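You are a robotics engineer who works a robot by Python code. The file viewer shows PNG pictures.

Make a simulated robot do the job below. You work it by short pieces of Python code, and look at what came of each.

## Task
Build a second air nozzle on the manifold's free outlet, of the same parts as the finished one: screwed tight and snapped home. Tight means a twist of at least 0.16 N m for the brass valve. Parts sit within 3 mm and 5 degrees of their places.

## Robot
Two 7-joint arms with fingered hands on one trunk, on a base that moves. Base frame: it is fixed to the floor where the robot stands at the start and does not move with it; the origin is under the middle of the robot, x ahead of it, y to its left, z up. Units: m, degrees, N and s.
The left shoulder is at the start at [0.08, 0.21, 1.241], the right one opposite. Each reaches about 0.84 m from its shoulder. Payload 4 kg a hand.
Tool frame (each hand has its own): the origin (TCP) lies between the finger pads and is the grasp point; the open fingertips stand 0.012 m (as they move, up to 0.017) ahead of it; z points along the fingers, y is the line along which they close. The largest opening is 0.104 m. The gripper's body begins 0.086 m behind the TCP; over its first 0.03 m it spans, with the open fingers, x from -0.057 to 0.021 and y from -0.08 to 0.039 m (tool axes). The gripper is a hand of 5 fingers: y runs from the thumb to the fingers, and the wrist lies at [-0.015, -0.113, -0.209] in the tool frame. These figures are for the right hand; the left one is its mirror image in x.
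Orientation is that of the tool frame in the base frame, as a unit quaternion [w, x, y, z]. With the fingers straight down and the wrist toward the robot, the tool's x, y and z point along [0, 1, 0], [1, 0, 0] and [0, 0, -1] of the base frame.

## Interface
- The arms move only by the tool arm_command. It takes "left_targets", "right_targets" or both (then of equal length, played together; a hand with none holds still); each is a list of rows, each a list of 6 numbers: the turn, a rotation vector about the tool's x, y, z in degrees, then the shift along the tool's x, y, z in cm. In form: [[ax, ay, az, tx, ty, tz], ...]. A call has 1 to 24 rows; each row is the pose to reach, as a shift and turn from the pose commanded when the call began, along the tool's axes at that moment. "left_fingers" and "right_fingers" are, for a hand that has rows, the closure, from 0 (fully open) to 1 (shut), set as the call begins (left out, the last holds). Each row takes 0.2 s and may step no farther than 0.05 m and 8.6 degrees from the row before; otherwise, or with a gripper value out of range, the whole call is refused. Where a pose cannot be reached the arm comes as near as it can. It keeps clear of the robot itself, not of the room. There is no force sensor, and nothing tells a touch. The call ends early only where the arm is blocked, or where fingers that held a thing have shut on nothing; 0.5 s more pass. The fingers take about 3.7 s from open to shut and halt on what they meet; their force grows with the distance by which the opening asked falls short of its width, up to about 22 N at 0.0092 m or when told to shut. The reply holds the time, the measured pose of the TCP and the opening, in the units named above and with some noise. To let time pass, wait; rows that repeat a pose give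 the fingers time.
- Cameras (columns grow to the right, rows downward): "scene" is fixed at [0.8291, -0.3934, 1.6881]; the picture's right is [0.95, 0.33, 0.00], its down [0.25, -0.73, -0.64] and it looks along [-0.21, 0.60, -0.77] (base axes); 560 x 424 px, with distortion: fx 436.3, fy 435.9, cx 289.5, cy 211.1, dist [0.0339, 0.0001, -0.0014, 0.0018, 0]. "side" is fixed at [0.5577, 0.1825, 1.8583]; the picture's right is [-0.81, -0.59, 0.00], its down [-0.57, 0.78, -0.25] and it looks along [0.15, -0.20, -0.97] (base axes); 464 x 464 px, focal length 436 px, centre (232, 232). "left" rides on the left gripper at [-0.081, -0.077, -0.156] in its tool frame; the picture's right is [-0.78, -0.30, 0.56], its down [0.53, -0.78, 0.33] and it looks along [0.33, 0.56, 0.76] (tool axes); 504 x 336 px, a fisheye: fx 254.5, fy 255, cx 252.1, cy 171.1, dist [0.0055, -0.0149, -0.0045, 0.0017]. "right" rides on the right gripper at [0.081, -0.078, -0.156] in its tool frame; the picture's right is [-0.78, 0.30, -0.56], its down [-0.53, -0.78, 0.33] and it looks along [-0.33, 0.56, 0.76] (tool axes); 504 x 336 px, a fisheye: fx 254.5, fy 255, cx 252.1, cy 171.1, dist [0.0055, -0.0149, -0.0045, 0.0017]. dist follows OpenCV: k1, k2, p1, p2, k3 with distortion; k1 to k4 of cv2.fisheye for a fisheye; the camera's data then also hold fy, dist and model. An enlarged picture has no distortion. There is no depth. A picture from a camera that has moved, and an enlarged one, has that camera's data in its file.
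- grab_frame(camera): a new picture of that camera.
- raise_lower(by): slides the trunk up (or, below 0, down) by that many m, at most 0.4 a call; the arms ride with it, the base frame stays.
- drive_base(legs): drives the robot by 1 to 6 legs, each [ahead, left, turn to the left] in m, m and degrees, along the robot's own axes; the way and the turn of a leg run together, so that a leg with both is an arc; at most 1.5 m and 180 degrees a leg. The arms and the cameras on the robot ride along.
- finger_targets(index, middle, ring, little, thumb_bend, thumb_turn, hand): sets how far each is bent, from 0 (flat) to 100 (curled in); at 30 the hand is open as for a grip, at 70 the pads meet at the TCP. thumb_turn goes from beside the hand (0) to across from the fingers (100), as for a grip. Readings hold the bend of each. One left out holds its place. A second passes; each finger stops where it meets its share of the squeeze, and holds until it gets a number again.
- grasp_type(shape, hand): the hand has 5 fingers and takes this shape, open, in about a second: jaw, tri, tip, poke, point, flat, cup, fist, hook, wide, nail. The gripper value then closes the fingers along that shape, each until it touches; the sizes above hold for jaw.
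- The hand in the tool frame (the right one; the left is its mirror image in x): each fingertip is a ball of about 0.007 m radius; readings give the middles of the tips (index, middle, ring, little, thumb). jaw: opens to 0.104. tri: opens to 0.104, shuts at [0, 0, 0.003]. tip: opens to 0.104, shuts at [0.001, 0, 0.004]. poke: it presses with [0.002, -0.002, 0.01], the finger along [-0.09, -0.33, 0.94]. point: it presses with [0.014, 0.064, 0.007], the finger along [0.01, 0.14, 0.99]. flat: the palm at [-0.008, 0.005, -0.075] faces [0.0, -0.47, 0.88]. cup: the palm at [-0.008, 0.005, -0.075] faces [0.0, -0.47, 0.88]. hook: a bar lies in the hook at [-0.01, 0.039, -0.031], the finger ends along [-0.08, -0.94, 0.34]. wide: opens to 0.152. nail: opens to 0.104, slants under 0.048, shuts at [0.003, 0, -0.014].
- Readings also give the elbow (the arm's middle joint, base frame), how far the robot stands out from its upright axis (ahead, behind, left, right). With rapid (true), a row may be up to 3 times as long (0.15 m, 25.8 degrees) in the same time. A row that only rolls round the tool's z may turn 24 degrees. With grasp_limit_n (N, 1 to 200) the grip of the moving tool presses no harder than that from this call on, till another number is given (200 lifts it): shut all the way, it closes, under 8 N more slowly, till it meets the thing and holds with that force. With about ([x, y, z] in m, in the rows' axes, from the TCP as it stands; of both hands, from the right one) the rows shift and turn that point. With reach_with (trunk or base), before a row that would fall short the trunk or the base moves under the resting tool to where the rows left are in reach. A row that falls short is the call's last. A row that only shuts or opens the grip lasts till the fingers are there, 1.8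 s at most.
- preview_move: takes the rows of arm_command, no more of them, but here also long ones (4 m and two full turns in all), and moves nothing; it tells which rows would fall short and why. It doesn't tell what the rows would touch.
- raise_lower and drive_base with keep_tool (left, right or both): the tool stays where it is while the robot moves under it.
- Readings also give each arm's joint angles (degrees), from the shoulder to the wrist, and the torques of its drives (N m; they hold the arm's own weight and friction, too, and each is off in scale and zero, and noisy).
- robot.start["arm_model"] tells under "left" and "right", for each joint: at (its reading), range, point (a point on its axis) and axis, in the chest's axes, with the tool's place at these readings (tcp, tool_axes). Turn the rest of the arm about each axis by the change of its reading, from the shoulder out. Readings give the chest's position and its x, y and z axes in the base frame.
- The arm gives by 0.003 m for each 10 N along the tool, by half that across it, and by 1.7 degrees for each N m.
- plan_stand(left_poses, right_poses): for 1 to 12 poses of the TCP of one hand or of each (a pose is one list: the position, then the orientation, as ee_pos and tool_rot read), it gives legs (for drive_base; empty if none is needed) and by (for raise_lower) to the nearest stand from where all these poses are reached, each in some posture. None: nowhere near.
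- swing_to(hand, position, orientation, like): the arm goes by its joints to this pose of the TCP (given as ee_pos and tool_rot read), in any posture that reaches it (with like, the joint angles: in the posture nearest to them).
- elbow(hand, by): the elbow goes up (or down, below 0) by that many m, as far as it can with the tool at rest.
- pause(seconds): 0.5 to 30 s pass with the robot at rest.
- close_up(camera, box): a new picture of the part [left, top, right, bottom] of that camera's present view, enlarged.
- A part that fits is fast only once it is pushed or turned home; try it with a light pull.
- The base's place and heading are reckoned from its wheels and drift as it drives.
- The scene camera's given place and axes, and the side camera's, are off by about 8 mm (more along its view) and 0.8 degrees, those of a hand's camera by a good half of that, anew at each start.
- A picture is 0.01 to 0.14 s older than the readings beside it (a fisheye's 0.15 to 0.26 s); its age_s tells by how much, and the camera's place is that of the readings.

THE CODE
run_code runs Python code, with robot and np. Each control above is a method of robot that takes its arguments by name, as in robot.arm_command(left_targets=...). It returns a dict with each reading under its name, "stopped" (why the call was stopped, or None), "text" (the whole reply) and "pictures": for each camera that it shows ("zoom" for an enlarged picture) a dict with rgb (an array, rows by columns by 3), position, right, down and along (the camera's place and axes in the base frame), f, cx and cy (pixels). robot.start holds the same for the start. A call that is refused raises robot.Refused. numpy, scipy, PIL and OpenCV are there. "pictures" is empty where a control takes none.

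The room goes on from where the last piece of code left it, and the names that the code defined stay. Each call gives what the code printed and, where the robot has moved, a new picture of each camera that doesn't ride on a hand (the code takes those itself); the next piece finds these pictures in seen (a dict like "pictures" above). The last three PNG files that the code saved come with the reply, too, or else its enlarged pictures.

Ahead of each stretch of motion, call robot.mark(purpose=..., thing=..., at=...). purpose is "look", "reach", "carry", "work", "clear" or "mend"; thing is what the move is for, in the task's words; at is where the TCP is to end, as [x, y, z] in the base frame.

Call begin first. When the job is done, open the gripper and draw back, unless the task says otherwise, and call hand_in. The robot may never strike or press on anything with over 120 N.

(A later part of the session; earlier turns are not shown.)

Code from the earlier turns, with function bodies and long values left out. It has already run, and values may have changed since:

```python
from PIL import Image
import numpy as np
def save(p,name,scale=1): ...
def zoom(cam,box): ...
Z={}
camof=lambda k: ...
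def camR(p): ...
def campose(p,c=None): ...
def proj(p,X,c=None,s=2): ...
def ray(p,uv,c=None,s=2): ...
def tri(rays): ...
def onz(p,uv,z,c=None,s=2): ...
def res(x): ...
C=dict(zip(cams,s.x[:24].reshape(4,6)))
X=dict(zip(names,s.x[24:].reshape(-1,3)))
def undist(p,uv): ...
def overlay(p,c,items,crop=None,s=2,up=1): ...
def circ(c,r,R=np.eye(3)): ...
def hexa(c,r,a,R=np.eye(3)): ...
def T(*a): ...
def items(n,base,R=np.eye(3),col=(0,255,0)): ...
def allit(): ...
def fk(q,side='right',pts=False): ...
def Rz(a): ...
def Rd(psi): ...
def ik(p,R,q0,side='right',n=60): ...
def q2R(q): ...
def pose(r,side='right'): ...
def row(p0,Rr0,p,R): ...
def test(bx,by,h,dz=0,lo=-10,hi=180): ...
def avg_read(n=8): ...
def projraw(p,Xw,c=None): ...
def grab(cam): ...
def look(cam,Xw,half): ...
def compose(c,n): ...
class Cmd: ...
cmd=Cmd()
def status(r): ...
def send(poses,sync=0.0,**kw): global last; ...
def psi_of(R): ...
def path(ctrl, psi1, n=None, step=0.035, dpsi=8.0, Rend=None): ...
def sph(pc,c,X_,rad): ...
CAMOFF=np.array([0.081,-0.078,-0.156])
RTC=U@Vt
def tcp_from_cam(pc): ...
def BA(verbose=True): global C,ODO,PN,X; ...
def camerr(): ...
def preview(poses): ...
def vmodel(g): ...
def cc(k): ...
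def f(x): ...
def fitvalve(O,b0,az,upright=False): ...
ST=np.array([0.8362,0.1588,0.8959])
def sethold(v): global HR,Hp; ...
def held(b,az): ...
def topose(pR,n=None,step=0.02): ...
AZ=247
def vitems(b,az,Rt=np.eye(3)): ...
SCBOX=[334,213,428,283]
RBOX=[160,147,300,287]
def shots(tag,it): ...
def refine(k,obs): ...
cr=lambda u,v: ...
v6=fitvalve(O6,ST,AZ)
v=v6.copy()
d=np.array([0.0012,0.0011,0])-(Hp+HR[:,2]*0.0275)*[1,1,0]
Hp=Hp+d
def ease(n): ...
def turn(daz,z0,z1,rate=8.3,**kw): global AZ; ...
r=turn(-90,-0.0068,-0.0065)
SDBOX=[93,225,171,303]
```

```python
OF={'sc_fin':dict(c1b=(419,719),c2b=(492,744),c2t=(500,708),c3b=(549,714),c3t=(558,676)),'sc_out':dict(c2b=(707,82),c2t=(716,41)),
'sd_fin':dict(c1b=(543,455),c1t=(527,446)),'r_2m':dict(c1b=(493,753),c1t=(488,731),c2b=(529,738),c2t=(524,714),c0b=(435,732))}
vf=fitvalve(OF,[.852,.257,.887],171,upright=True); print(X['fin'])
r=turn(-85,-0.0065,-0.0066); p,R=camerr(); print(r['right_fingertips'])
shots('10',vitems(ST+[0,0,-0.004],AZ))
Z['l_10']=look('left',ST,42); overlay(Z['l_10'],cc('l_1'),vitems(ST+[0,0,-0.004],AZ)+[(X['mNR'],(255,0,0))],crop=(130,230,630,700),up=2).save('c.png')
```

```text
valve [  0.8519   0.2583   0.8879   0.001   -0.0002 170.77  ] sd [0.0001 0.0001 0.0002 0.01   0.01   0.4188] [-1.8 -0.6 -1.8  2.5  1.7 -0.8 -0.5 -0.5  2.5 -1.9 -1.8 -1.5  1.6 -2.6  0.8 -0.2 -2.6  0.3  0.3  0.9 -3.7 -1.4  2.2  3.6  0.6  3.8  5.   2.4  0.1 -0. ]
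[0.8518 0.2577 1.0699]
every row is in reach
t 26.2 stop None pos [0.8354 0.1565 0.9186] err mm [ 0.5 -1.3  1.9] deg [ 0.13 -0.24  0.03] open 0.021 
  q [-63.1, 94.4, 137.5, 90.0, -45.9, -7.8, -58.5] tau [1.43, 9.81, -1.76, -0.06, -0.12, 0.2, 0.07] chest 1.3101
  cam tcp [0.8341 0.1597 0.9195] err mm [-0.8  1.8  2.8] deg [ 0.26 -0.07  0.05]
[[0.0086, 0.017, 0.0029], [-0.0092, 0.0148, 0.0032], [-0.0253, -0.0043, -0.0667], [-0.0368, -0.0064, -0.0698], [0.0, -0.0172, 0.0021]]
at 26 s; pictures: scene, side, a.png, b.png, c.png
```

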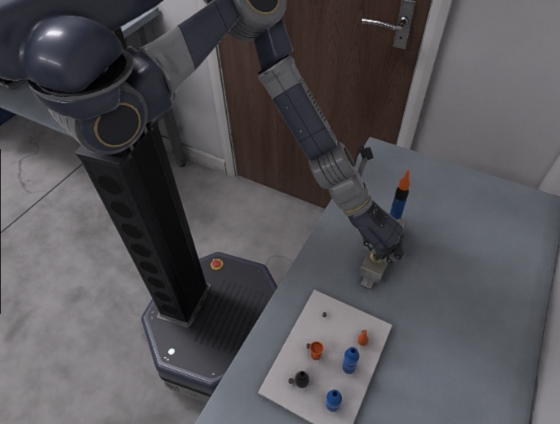

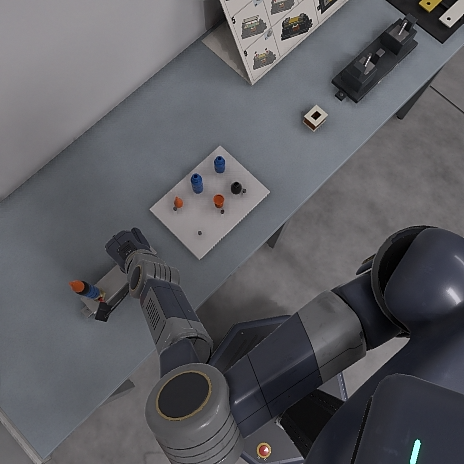

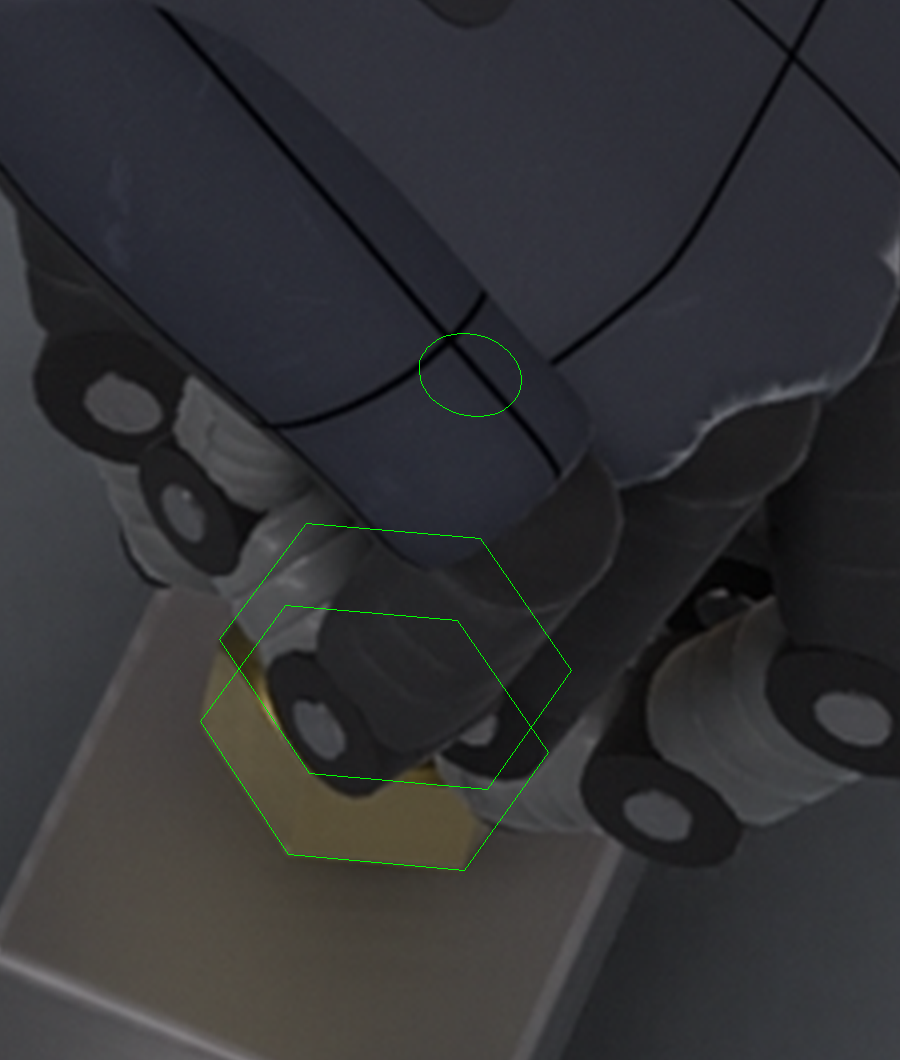

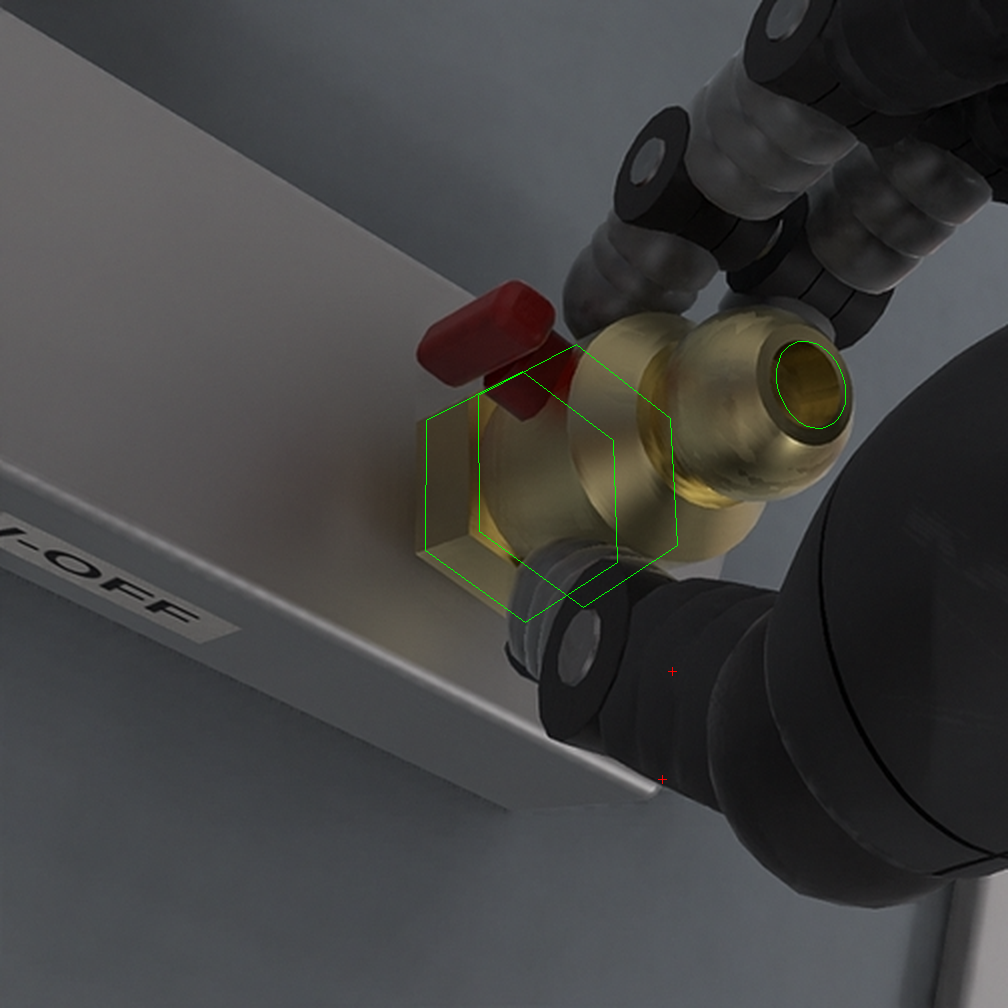

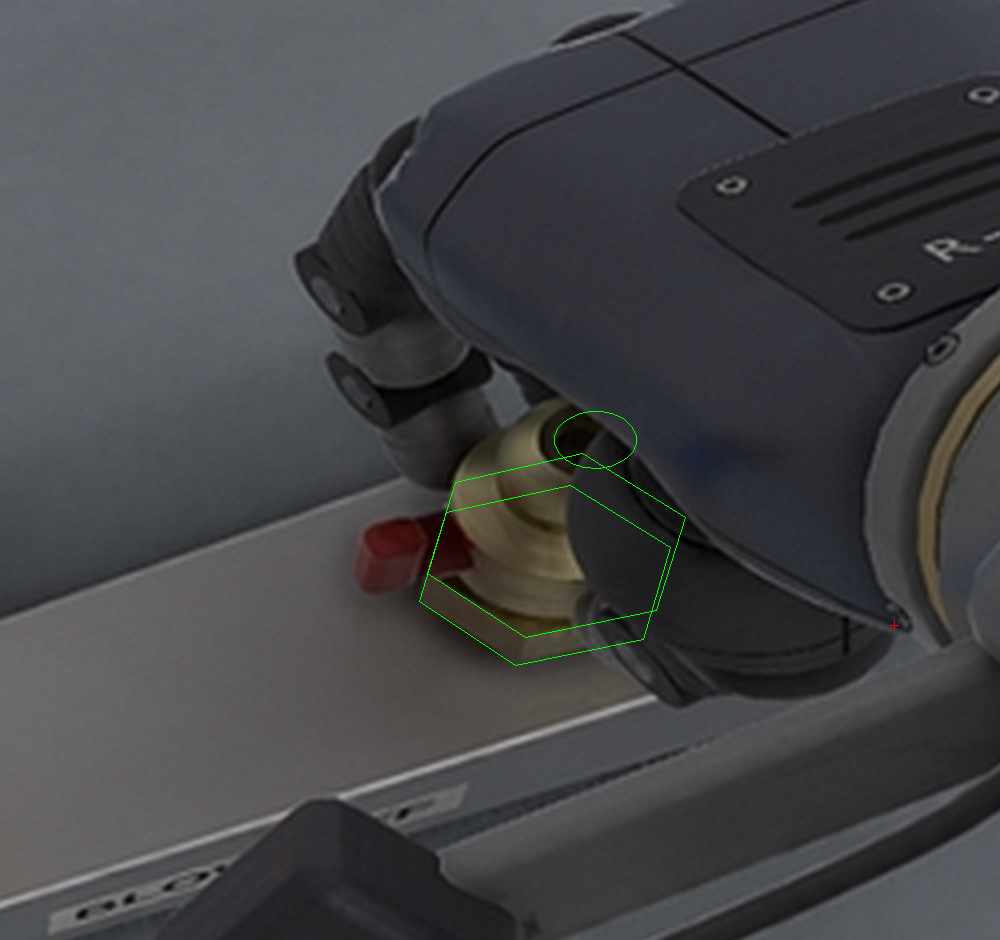

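```python
AX=np.array([0.0010,0.0010,0])
def onaxis(z,psi): return np.array([ST[0],ST[1],z])-Rd(psi)@AX,Rd(psi)
def windback(psi1,z):
    ps0=psi_of(cmd.R); tot=psi1-ps0
    st=[0,1,2,3,5,7,10]; tail=[10,6,3]
    m=int(np.ceil((tot-sum(st)-sum(tail))/14)); st=st+[(tot-sum(st)-sum(tail))/m]*m+tail
    p1=onaxis(z,psi1)[0]
    ps=[(p1,Rd(ps0+a)) for a in np.cumsum(st)]
    if not preview(ps): return None
    robot.mark(purpose='reach',thing='brass valve',at=[float(a) for a in p1])
    return send(ps,right_fingers=0.35)
print(psi_of(cmd.R),cmd.p)
r=windback(165,0.9195)
if r:
    p,R=camerr(); print(r['right_fingertips'])
    shots('11',vitems(ST+[0,0,-0.004],AZ))
```

```text
-11.794580840495378 [0.8349 0.1578 0.9167]
every row is in reach
t 30.6 stop None pos [0.838  0.1597 0.918 ] err mm [ 0.6  0.2 -1.5] deg [0.09 0.07 0.21] open 0.0683 
  q [-25.9, 70.1, 80.2, 18.9, -60.6, -108.8, -158.3] tau [1.35, 14.72, 0.03, 1.81, 0.22, -0.78, 0.06] chest 1.3106
  cam tcp [0.8353 0.1586 0.9196] err mm [-2.1 -0.9  0.1] deg [-0.04  0.11  0.34]
[[0.0089, 0.0407, 0.0046], [-0.0082, 0.0404, 0.004], [-0.0247, -0.0067, -0.0566], [-0.0354, -0.0083, -0.0613], [0.0004, -0.0424, 0.0034]]
at 31 s; pictures: scene, side, a.png, b.png
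```

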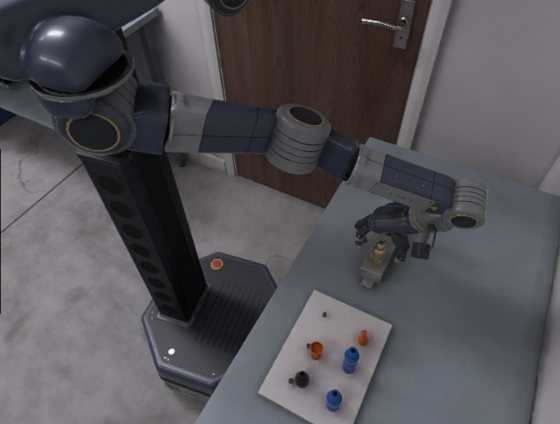

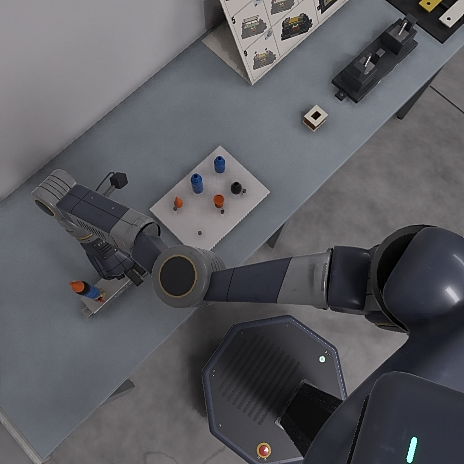

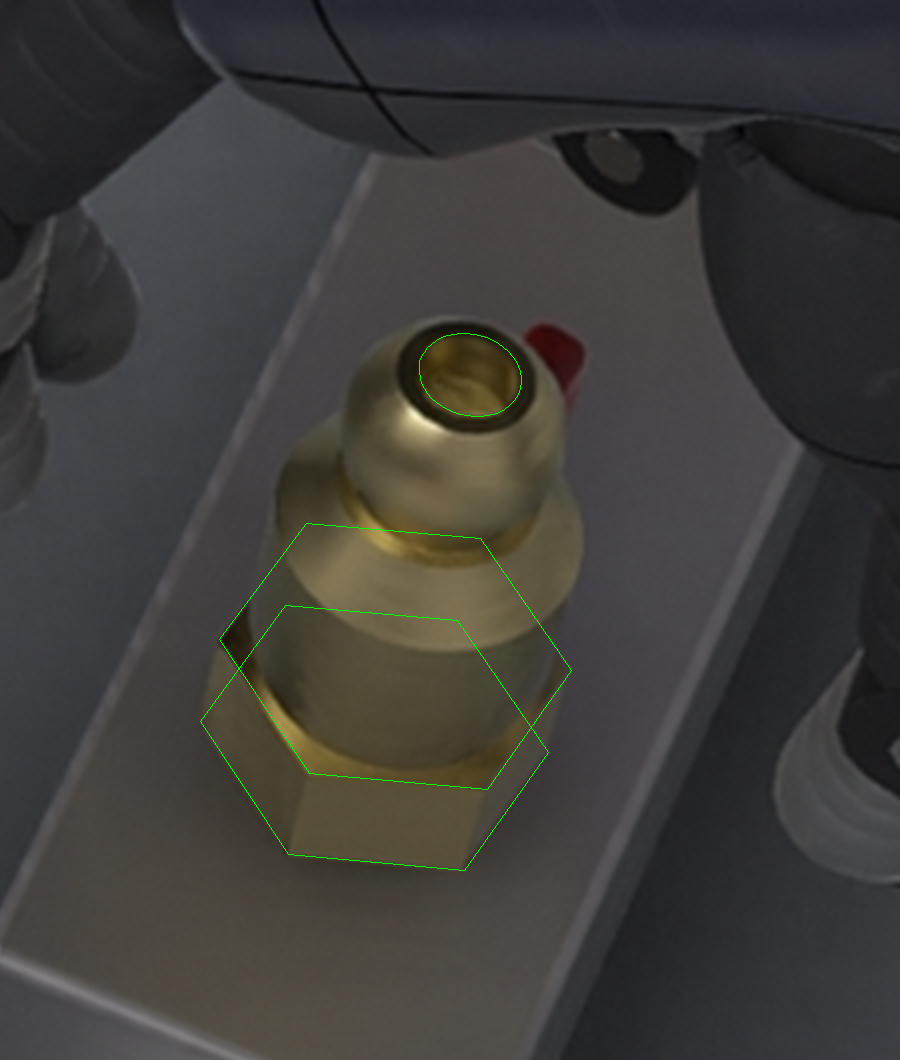

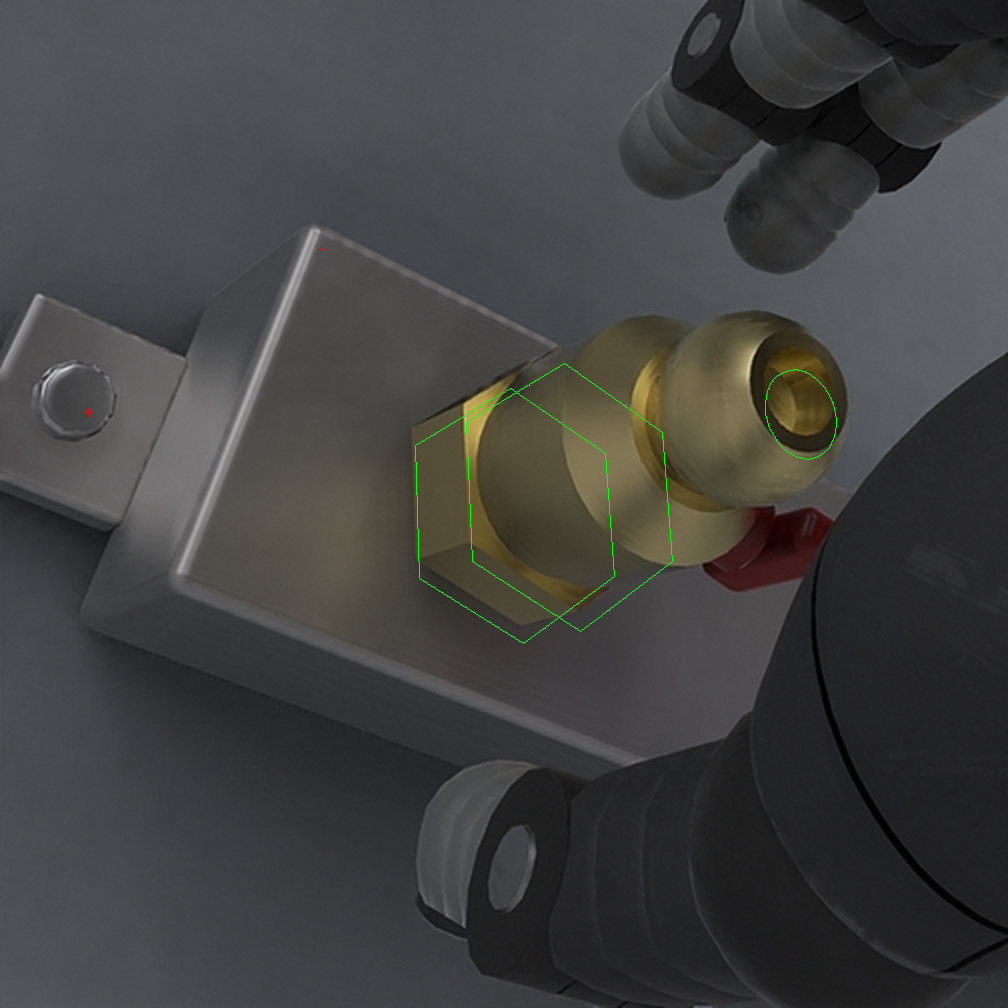

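```python
def stroke(dpsi,dz,rate=8.4):
    global AZ
    ps0=psi_of(cmd.R); z0=cmd.p[2]
    n=int(np.ceil(abs(dpsi)/rate))+1
    ps=[onaxis(z0+dz*u,ps0+dpsi*u) for u in ease(n)]
    if not preview(ps): return None
    robot.mark(purpose='work',thing='brass valve',at=[float(a) for a in ps[-1][0]])
    AZ+=dpsi
    return send(ps)
def grip(n=15):
    r=send([(cmd.p,cmd.R)],right_fingers=1.0,grasp_limit_n=n); print(r['right_fingertips']); return r
r=grip(); a=zoom('right',RBOX)
if r['right_opening']<0.025:
    r=stroke(-177,-0.0012); print(r['right_fingertips']); p,R=camerr()
shots('12',vitems(ST+[0,0,-0.0048],AZ)); save(a,'c.png',2)
```

```text
t 33.3 stop None pos [0.8375 0.1596 0.9177] err mm [ 0.1  0.1 -1.8] deg [0.27 0.21 0.14] open 0.0177 
  q [-25.8, 70.1, 80.2, 18.8, -60.6, -108.9, -158.2] tau [1.57, 15.7, -0.48, 2.55, -0.06, -0.43, -0.04] chest 1.3106
[[0.0103, 0.0162, 0.004], [-0.0083, 0.0149, 0.0038], [-0.0252, -0.0066, -0.0618], [-0.0362, -0.0079, -0.0671], [-0.0004, -0.0179, 0.0031]]
every row is in reach
t 38.4 stop None pos [0.8349 0.1564 0.9182] err mm [-0.1 -1.6 -0.1] deg [0.   0.   0.07] open 0.0175 
  q [-61.9, 95.3, 138.3, 90.0, -48.0, -8.1, -57.7] tau [1.23, 11.43, -2.55, 0.33, -0.12, 0.43, -0.06] chest 1.3105
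[[0.009, 0.0165, 0.0037], [-0.0083, 0.0149, 0.0038], [-0.0251, -0.004, -0.066], [-0.037, -0.0063, -0.0702], [0.0012, -0.0181, 0.0032]]
  cam tcp [0.836  0.1575 0.9182] err mm [ 1.  -0.6 -0.1] deg [0.05 0.04 0.07]
at 38 s; pictures: scene, side, a.png, b.png, c.png
```

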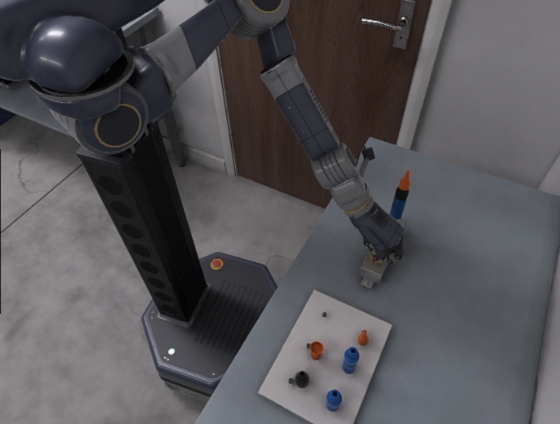

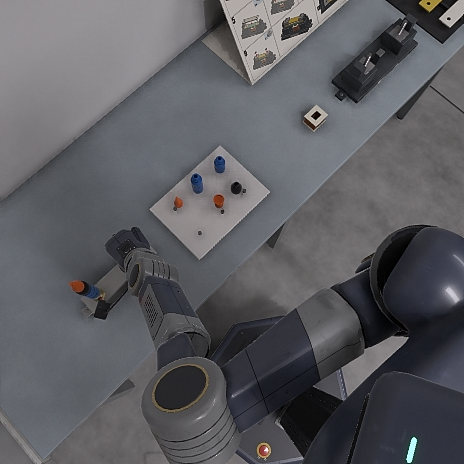

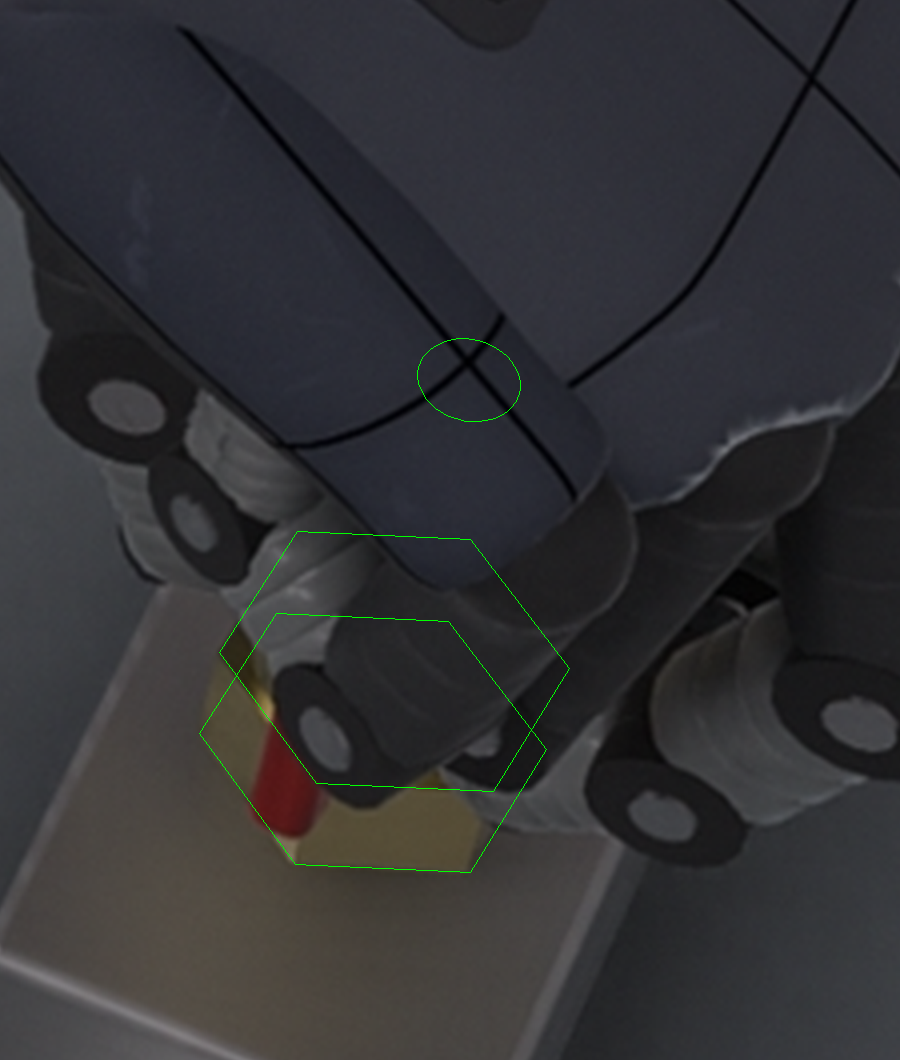

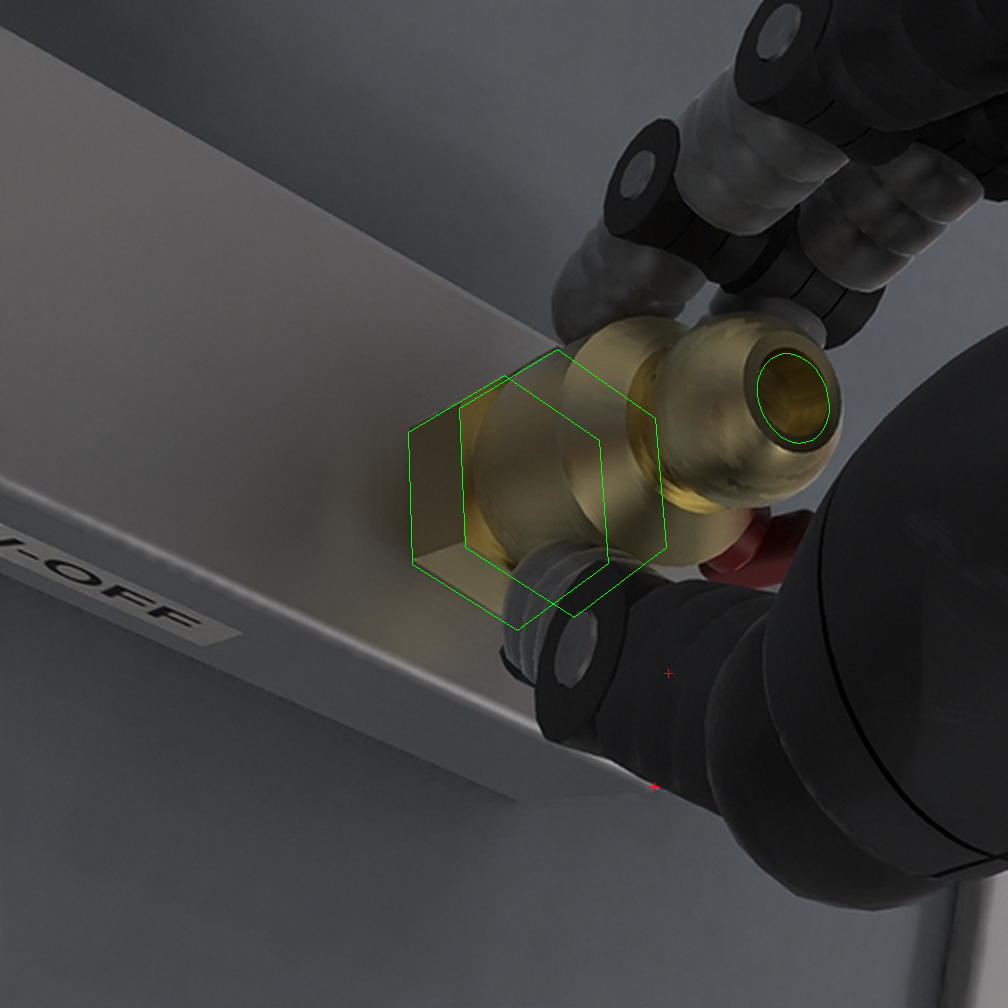

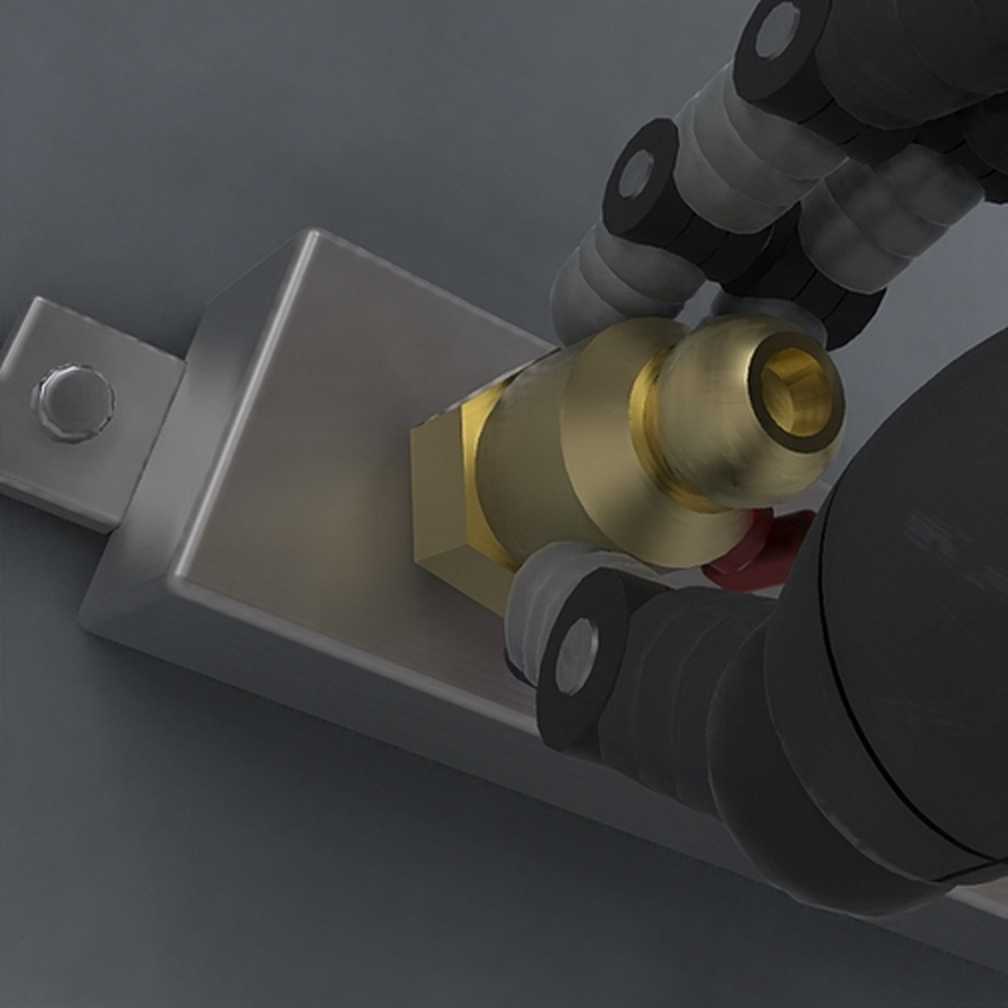

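```python
r=windback(165,0.9185)
if r:
    p,R=camerr()
    shots('13',vitems(ST+[0,0,-0.0048],AZ))
    overlay(Z['sc_5'],C['scene'],[(circ(ST+[0,0,-h],rr),(0,255,0)) for h,rr in[(0,.005),(0.0075,.0062)]],crop=(470,470,570,580),up=8).save('b.png')
    overlay(Z['r_2m'],cc('r_2m'),[(circ(ST+[0,0,-h],rr),(0,255,0)) for h,rr in[(0,.005),(0.0075,.0062)]],crop=(650,850,730,920),up=10).save('c.png')
```

```text
every row is in reach
t 42.7 stop None pos [0.8376 0.1578 0.9174] err mm [ 0.2 -1.7 -1.1] deg [-0.03  0.41  0.14] open 0.0698 
  q [-25.1, 70.0, 79.2, 17.7, -59.8, -108.7, -157.6] tau [1.2, 14.97, -0.14, 2.07, 0.09, -0.87, -0.02] chest 1.3101
  cam tcp [0.8367 0.1579 0.9178] err mm [-0.7 -1.7 -0.7] deg [-0.1   0.38  0.09]
at 43 s; pictures: scene, side, a.png, b.png, c.png
```

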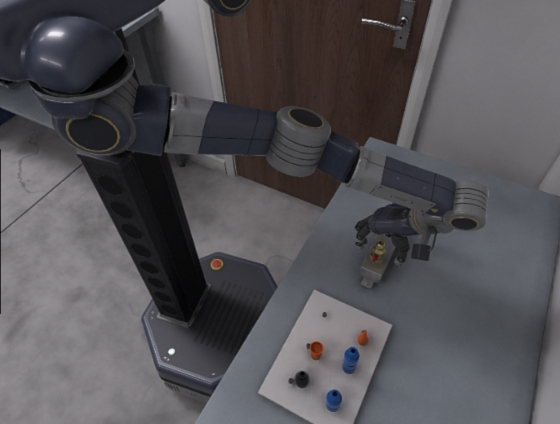

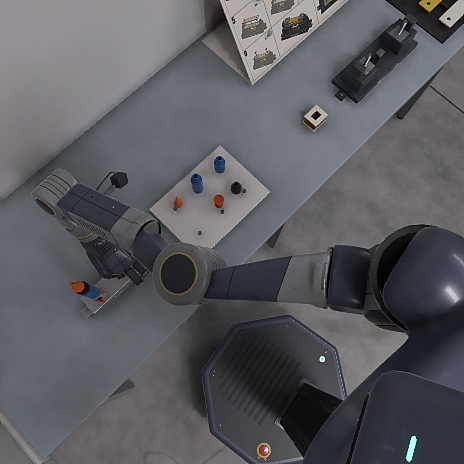

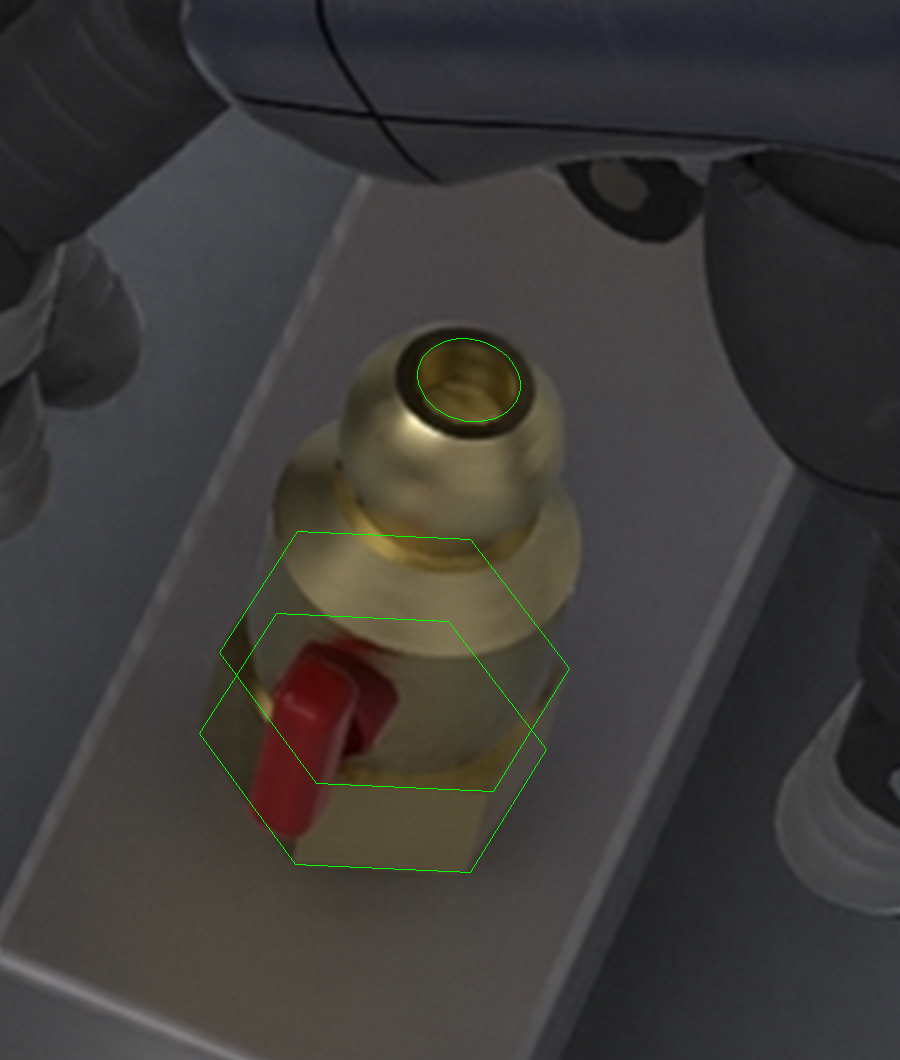

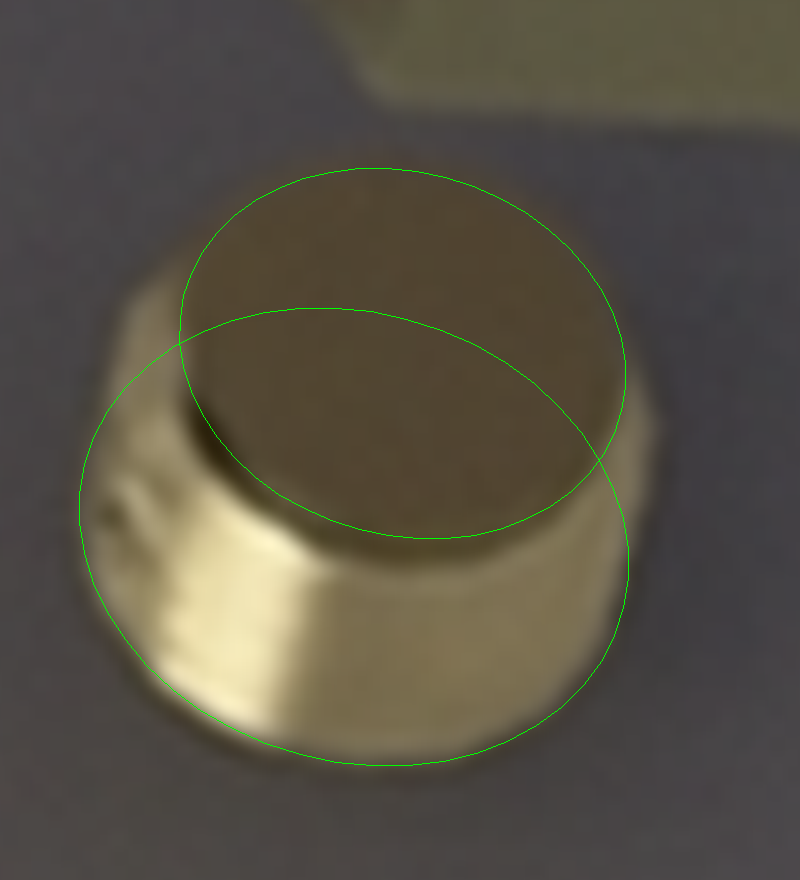

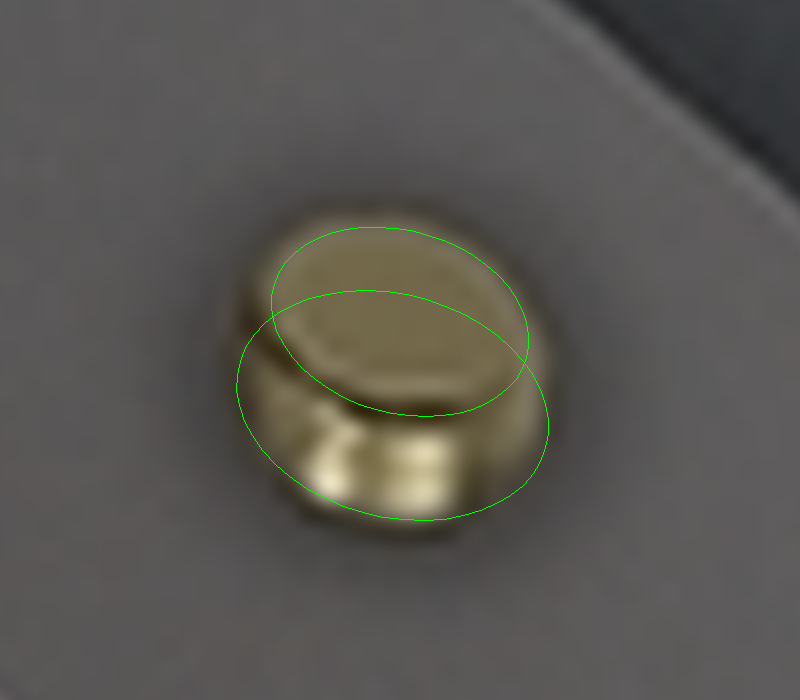

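```python
def toolcam(pc):
    d=dict(pc); d['position']=CAMOFF; d['right'],d['down'],d['along']=RTC.T; return d
def intool(pc,uv,z): return onz(toolcam(pc),uv,z,C['right'])
print(intool(Z['r_11'],(798,392),-0.029),intool(Z['r_12'],(793,396),-0.029),intool(Z['r_6'],(802,385),-0.029))
overlay(toolcam(Z['r_13']),C['right'],[(circ(AX+[0,0,-0.029],0.0044),(0,255,0))]).save('a.png')
```

```text
[ 0.0009  0.0012 -0.029 ] [ 0.0013  0.0005 -0.029 ] [ 0.0007  0.0021 -0.029 ]
at 43 s; pictures: a.png
```

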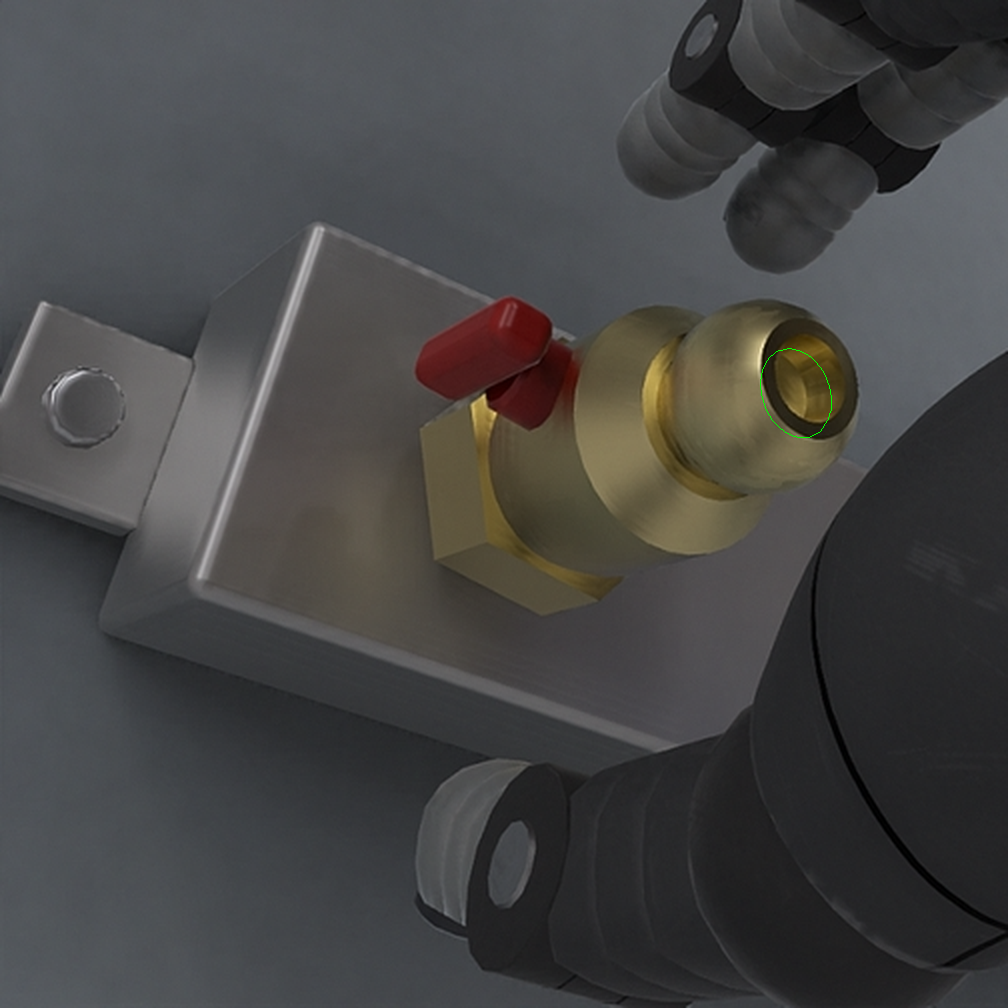

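```python
def recentre(k,uv,zt_=-0.029,g=0.8):
    it=intool(Z[k],uv,zt_); d=(it-AX)*[1,1,0]; print('in tool',it); cmd.p=cmd.p-g*cmd.R@d
def grip2(n=15,rows=8):
    r=send([onaxis(cmd.p[2],psi_of(cmd.R))]*rows,right_fingers=1.0,grasp_limit_n=n); print(r['right_fingertips']); return r
recentre('r_13',(809,378),-0.0295)
r=grip2(); a=zoom('right',RBOX)
if r['right_opening']<0.025:
    r=stroke(-177,-0.001); print(r['right_fingertips']); p,R=camerr()
shots('14',vitems(ST+[0,0,-0.0056],AZ)); save(a,'c.png',2)
```

```text
in tool [ 0.0004  0.0029 -0.0295]
t 44.7 stop None pos [0.8372 0.1597 0.9154] err mm [-0.2  0.2 -3.1] deg [ 0.    0.   -0.02] open 0.0193 
  q [-26.3, 69.7, 79.3, 19.8, -59.6, -108.8, -158.4] tau [1.81, 15.26, -0.59, 1.78, 0.09, -0.45, 0.01] chest 1.3102
[[0.0085, 0.0161, 0.0045], [-0.0079, 0.0171, 0.0044], [-0.0249, -0.0067, -0.0562], [-0.0358, -0.0093, -0.0625], [-0.0008, -0.0195, 0.0031]]
every row is in reach
t 49.9 stop None pos [0.8369 0.156  0.9168] err mm [ 1.9 -2.  -0.7] deg [-0.02 -0.16 -0.18] open 0.016 
  q [-62.9, 94.2, 137.4, 89.9, -49.5, -8.3, -54.4] tau [-0.43, 10.89, -1.64, 1.09, -0.12, -0.05, -0.03] chest 1.3116
[[0.0104, 0.0155, 0.0048], [-0.0086, 0.0153, 0.003], [-0.0247, -0.0047, -0.0661], [-0.0376, -0.0053, -0.0706], [0.0021, -0.0185, 0.0039]]
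  cam tcp [0.8352 0.1579 0.9163] err mm [ 0.2 -0.1 -1.2] deg [ 0.04 -0.2  -0.27]
at 50 s; pictures: scene, side, a.png, b.png, c.png
```

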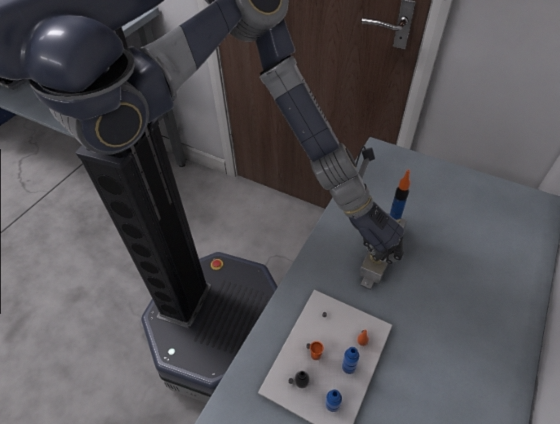

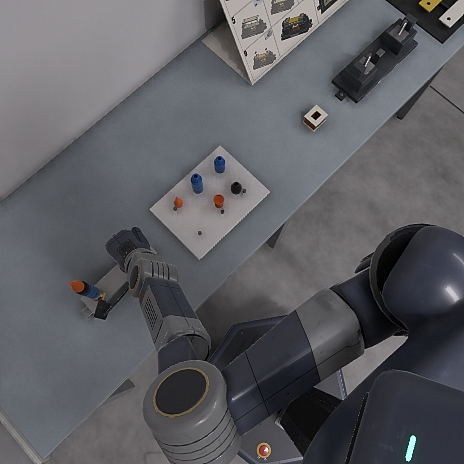

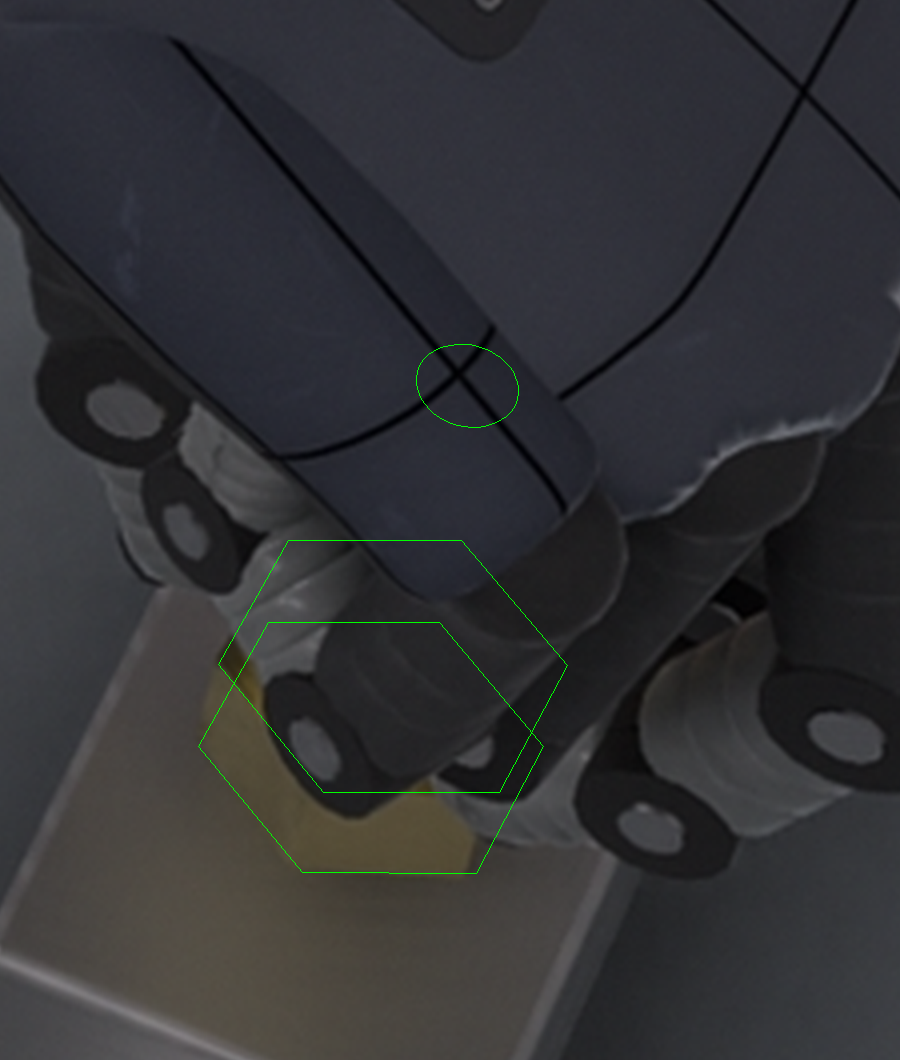

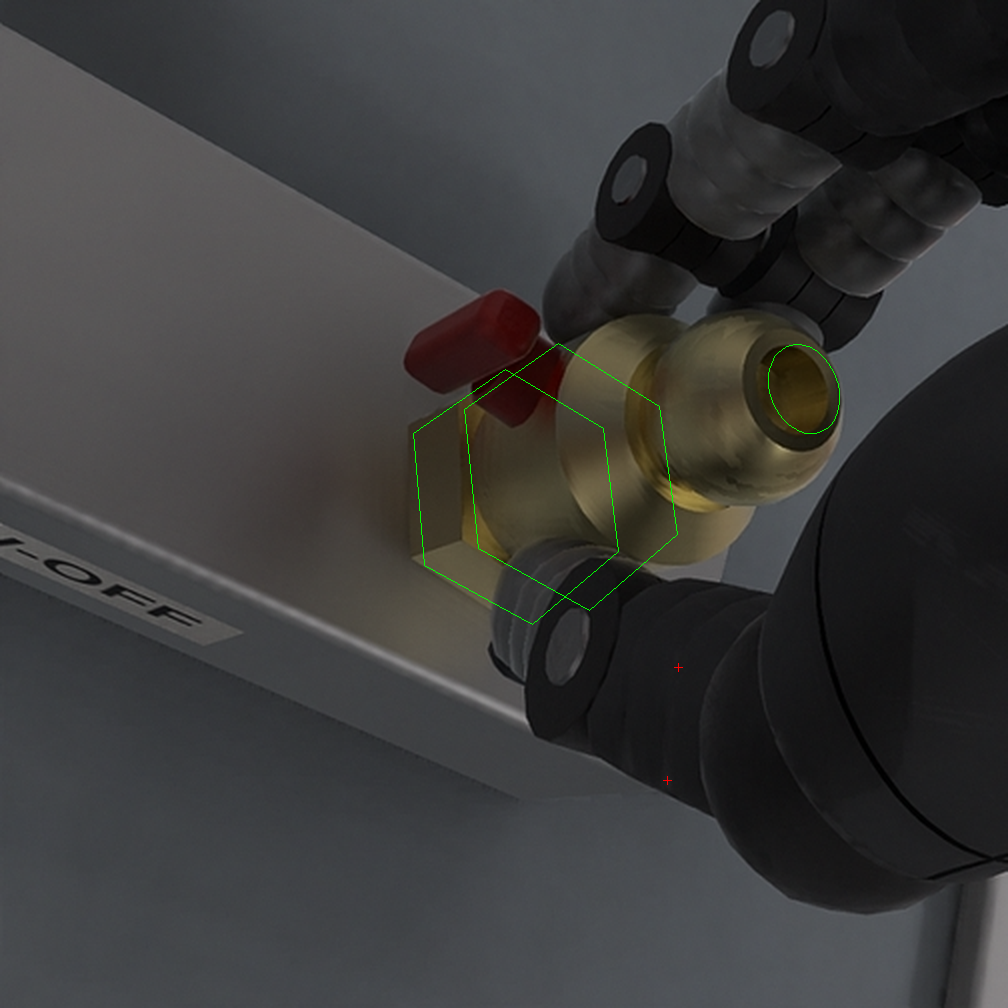

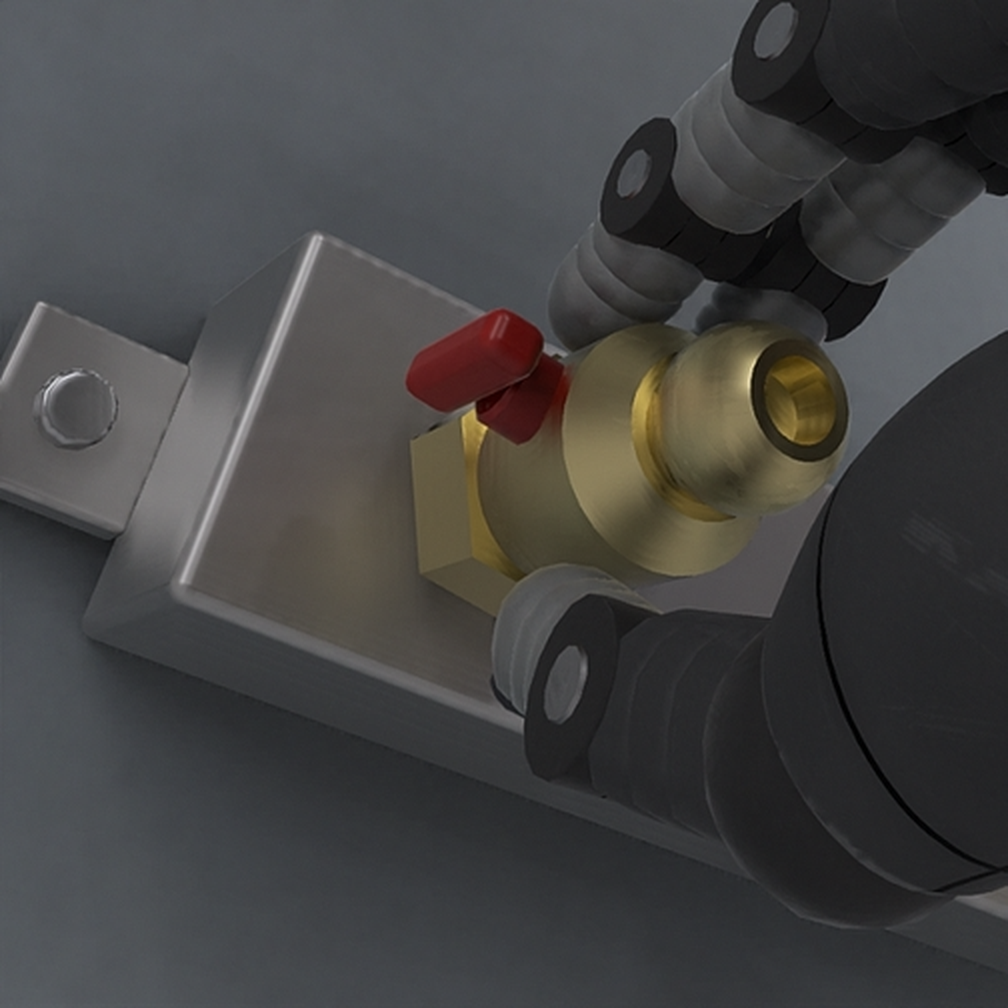

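```python
AZ=75
r=windback(168,0.9185)
def shots(tag,it,sccrop=(400,290,660,630),rcrop=(370,240,880,680)):
    Z['sc_'+tag]=zoom('scene',SCBOX); Z['r_'+tag]=zoom('right',RBOX)
    a=overlay(Z['sc_'+tag],C['scene'],it,crop=sccrop,up=2)
    b=overlay(toolcam(Z['r_'+tag]),C['right'],[(circ(AX+[0,0,-0.029],0.0044),(0,255,0))],crop=rcrop)
    m=Image.new('RGB',(a.width+b.width,max(a.height,b.height))); m.paste(b,(0,0)); m.paste(a,(b.width,0)); m.save('a.png')
if r:
    p,R=camerr()
    shots('15',vitems(ST+[0,0,-0.0056],AZ))
```

```text
right hand would fall short: row 20 (row 20: joint 7 at its end (1 is at the shoulder); short by 0.002 m and 37.0 degrees; another posture of the arm reaches the last pose; with reach_with the robot looks for a place from which the rows are in reach)
at 50 s; pictures: scene, side
```

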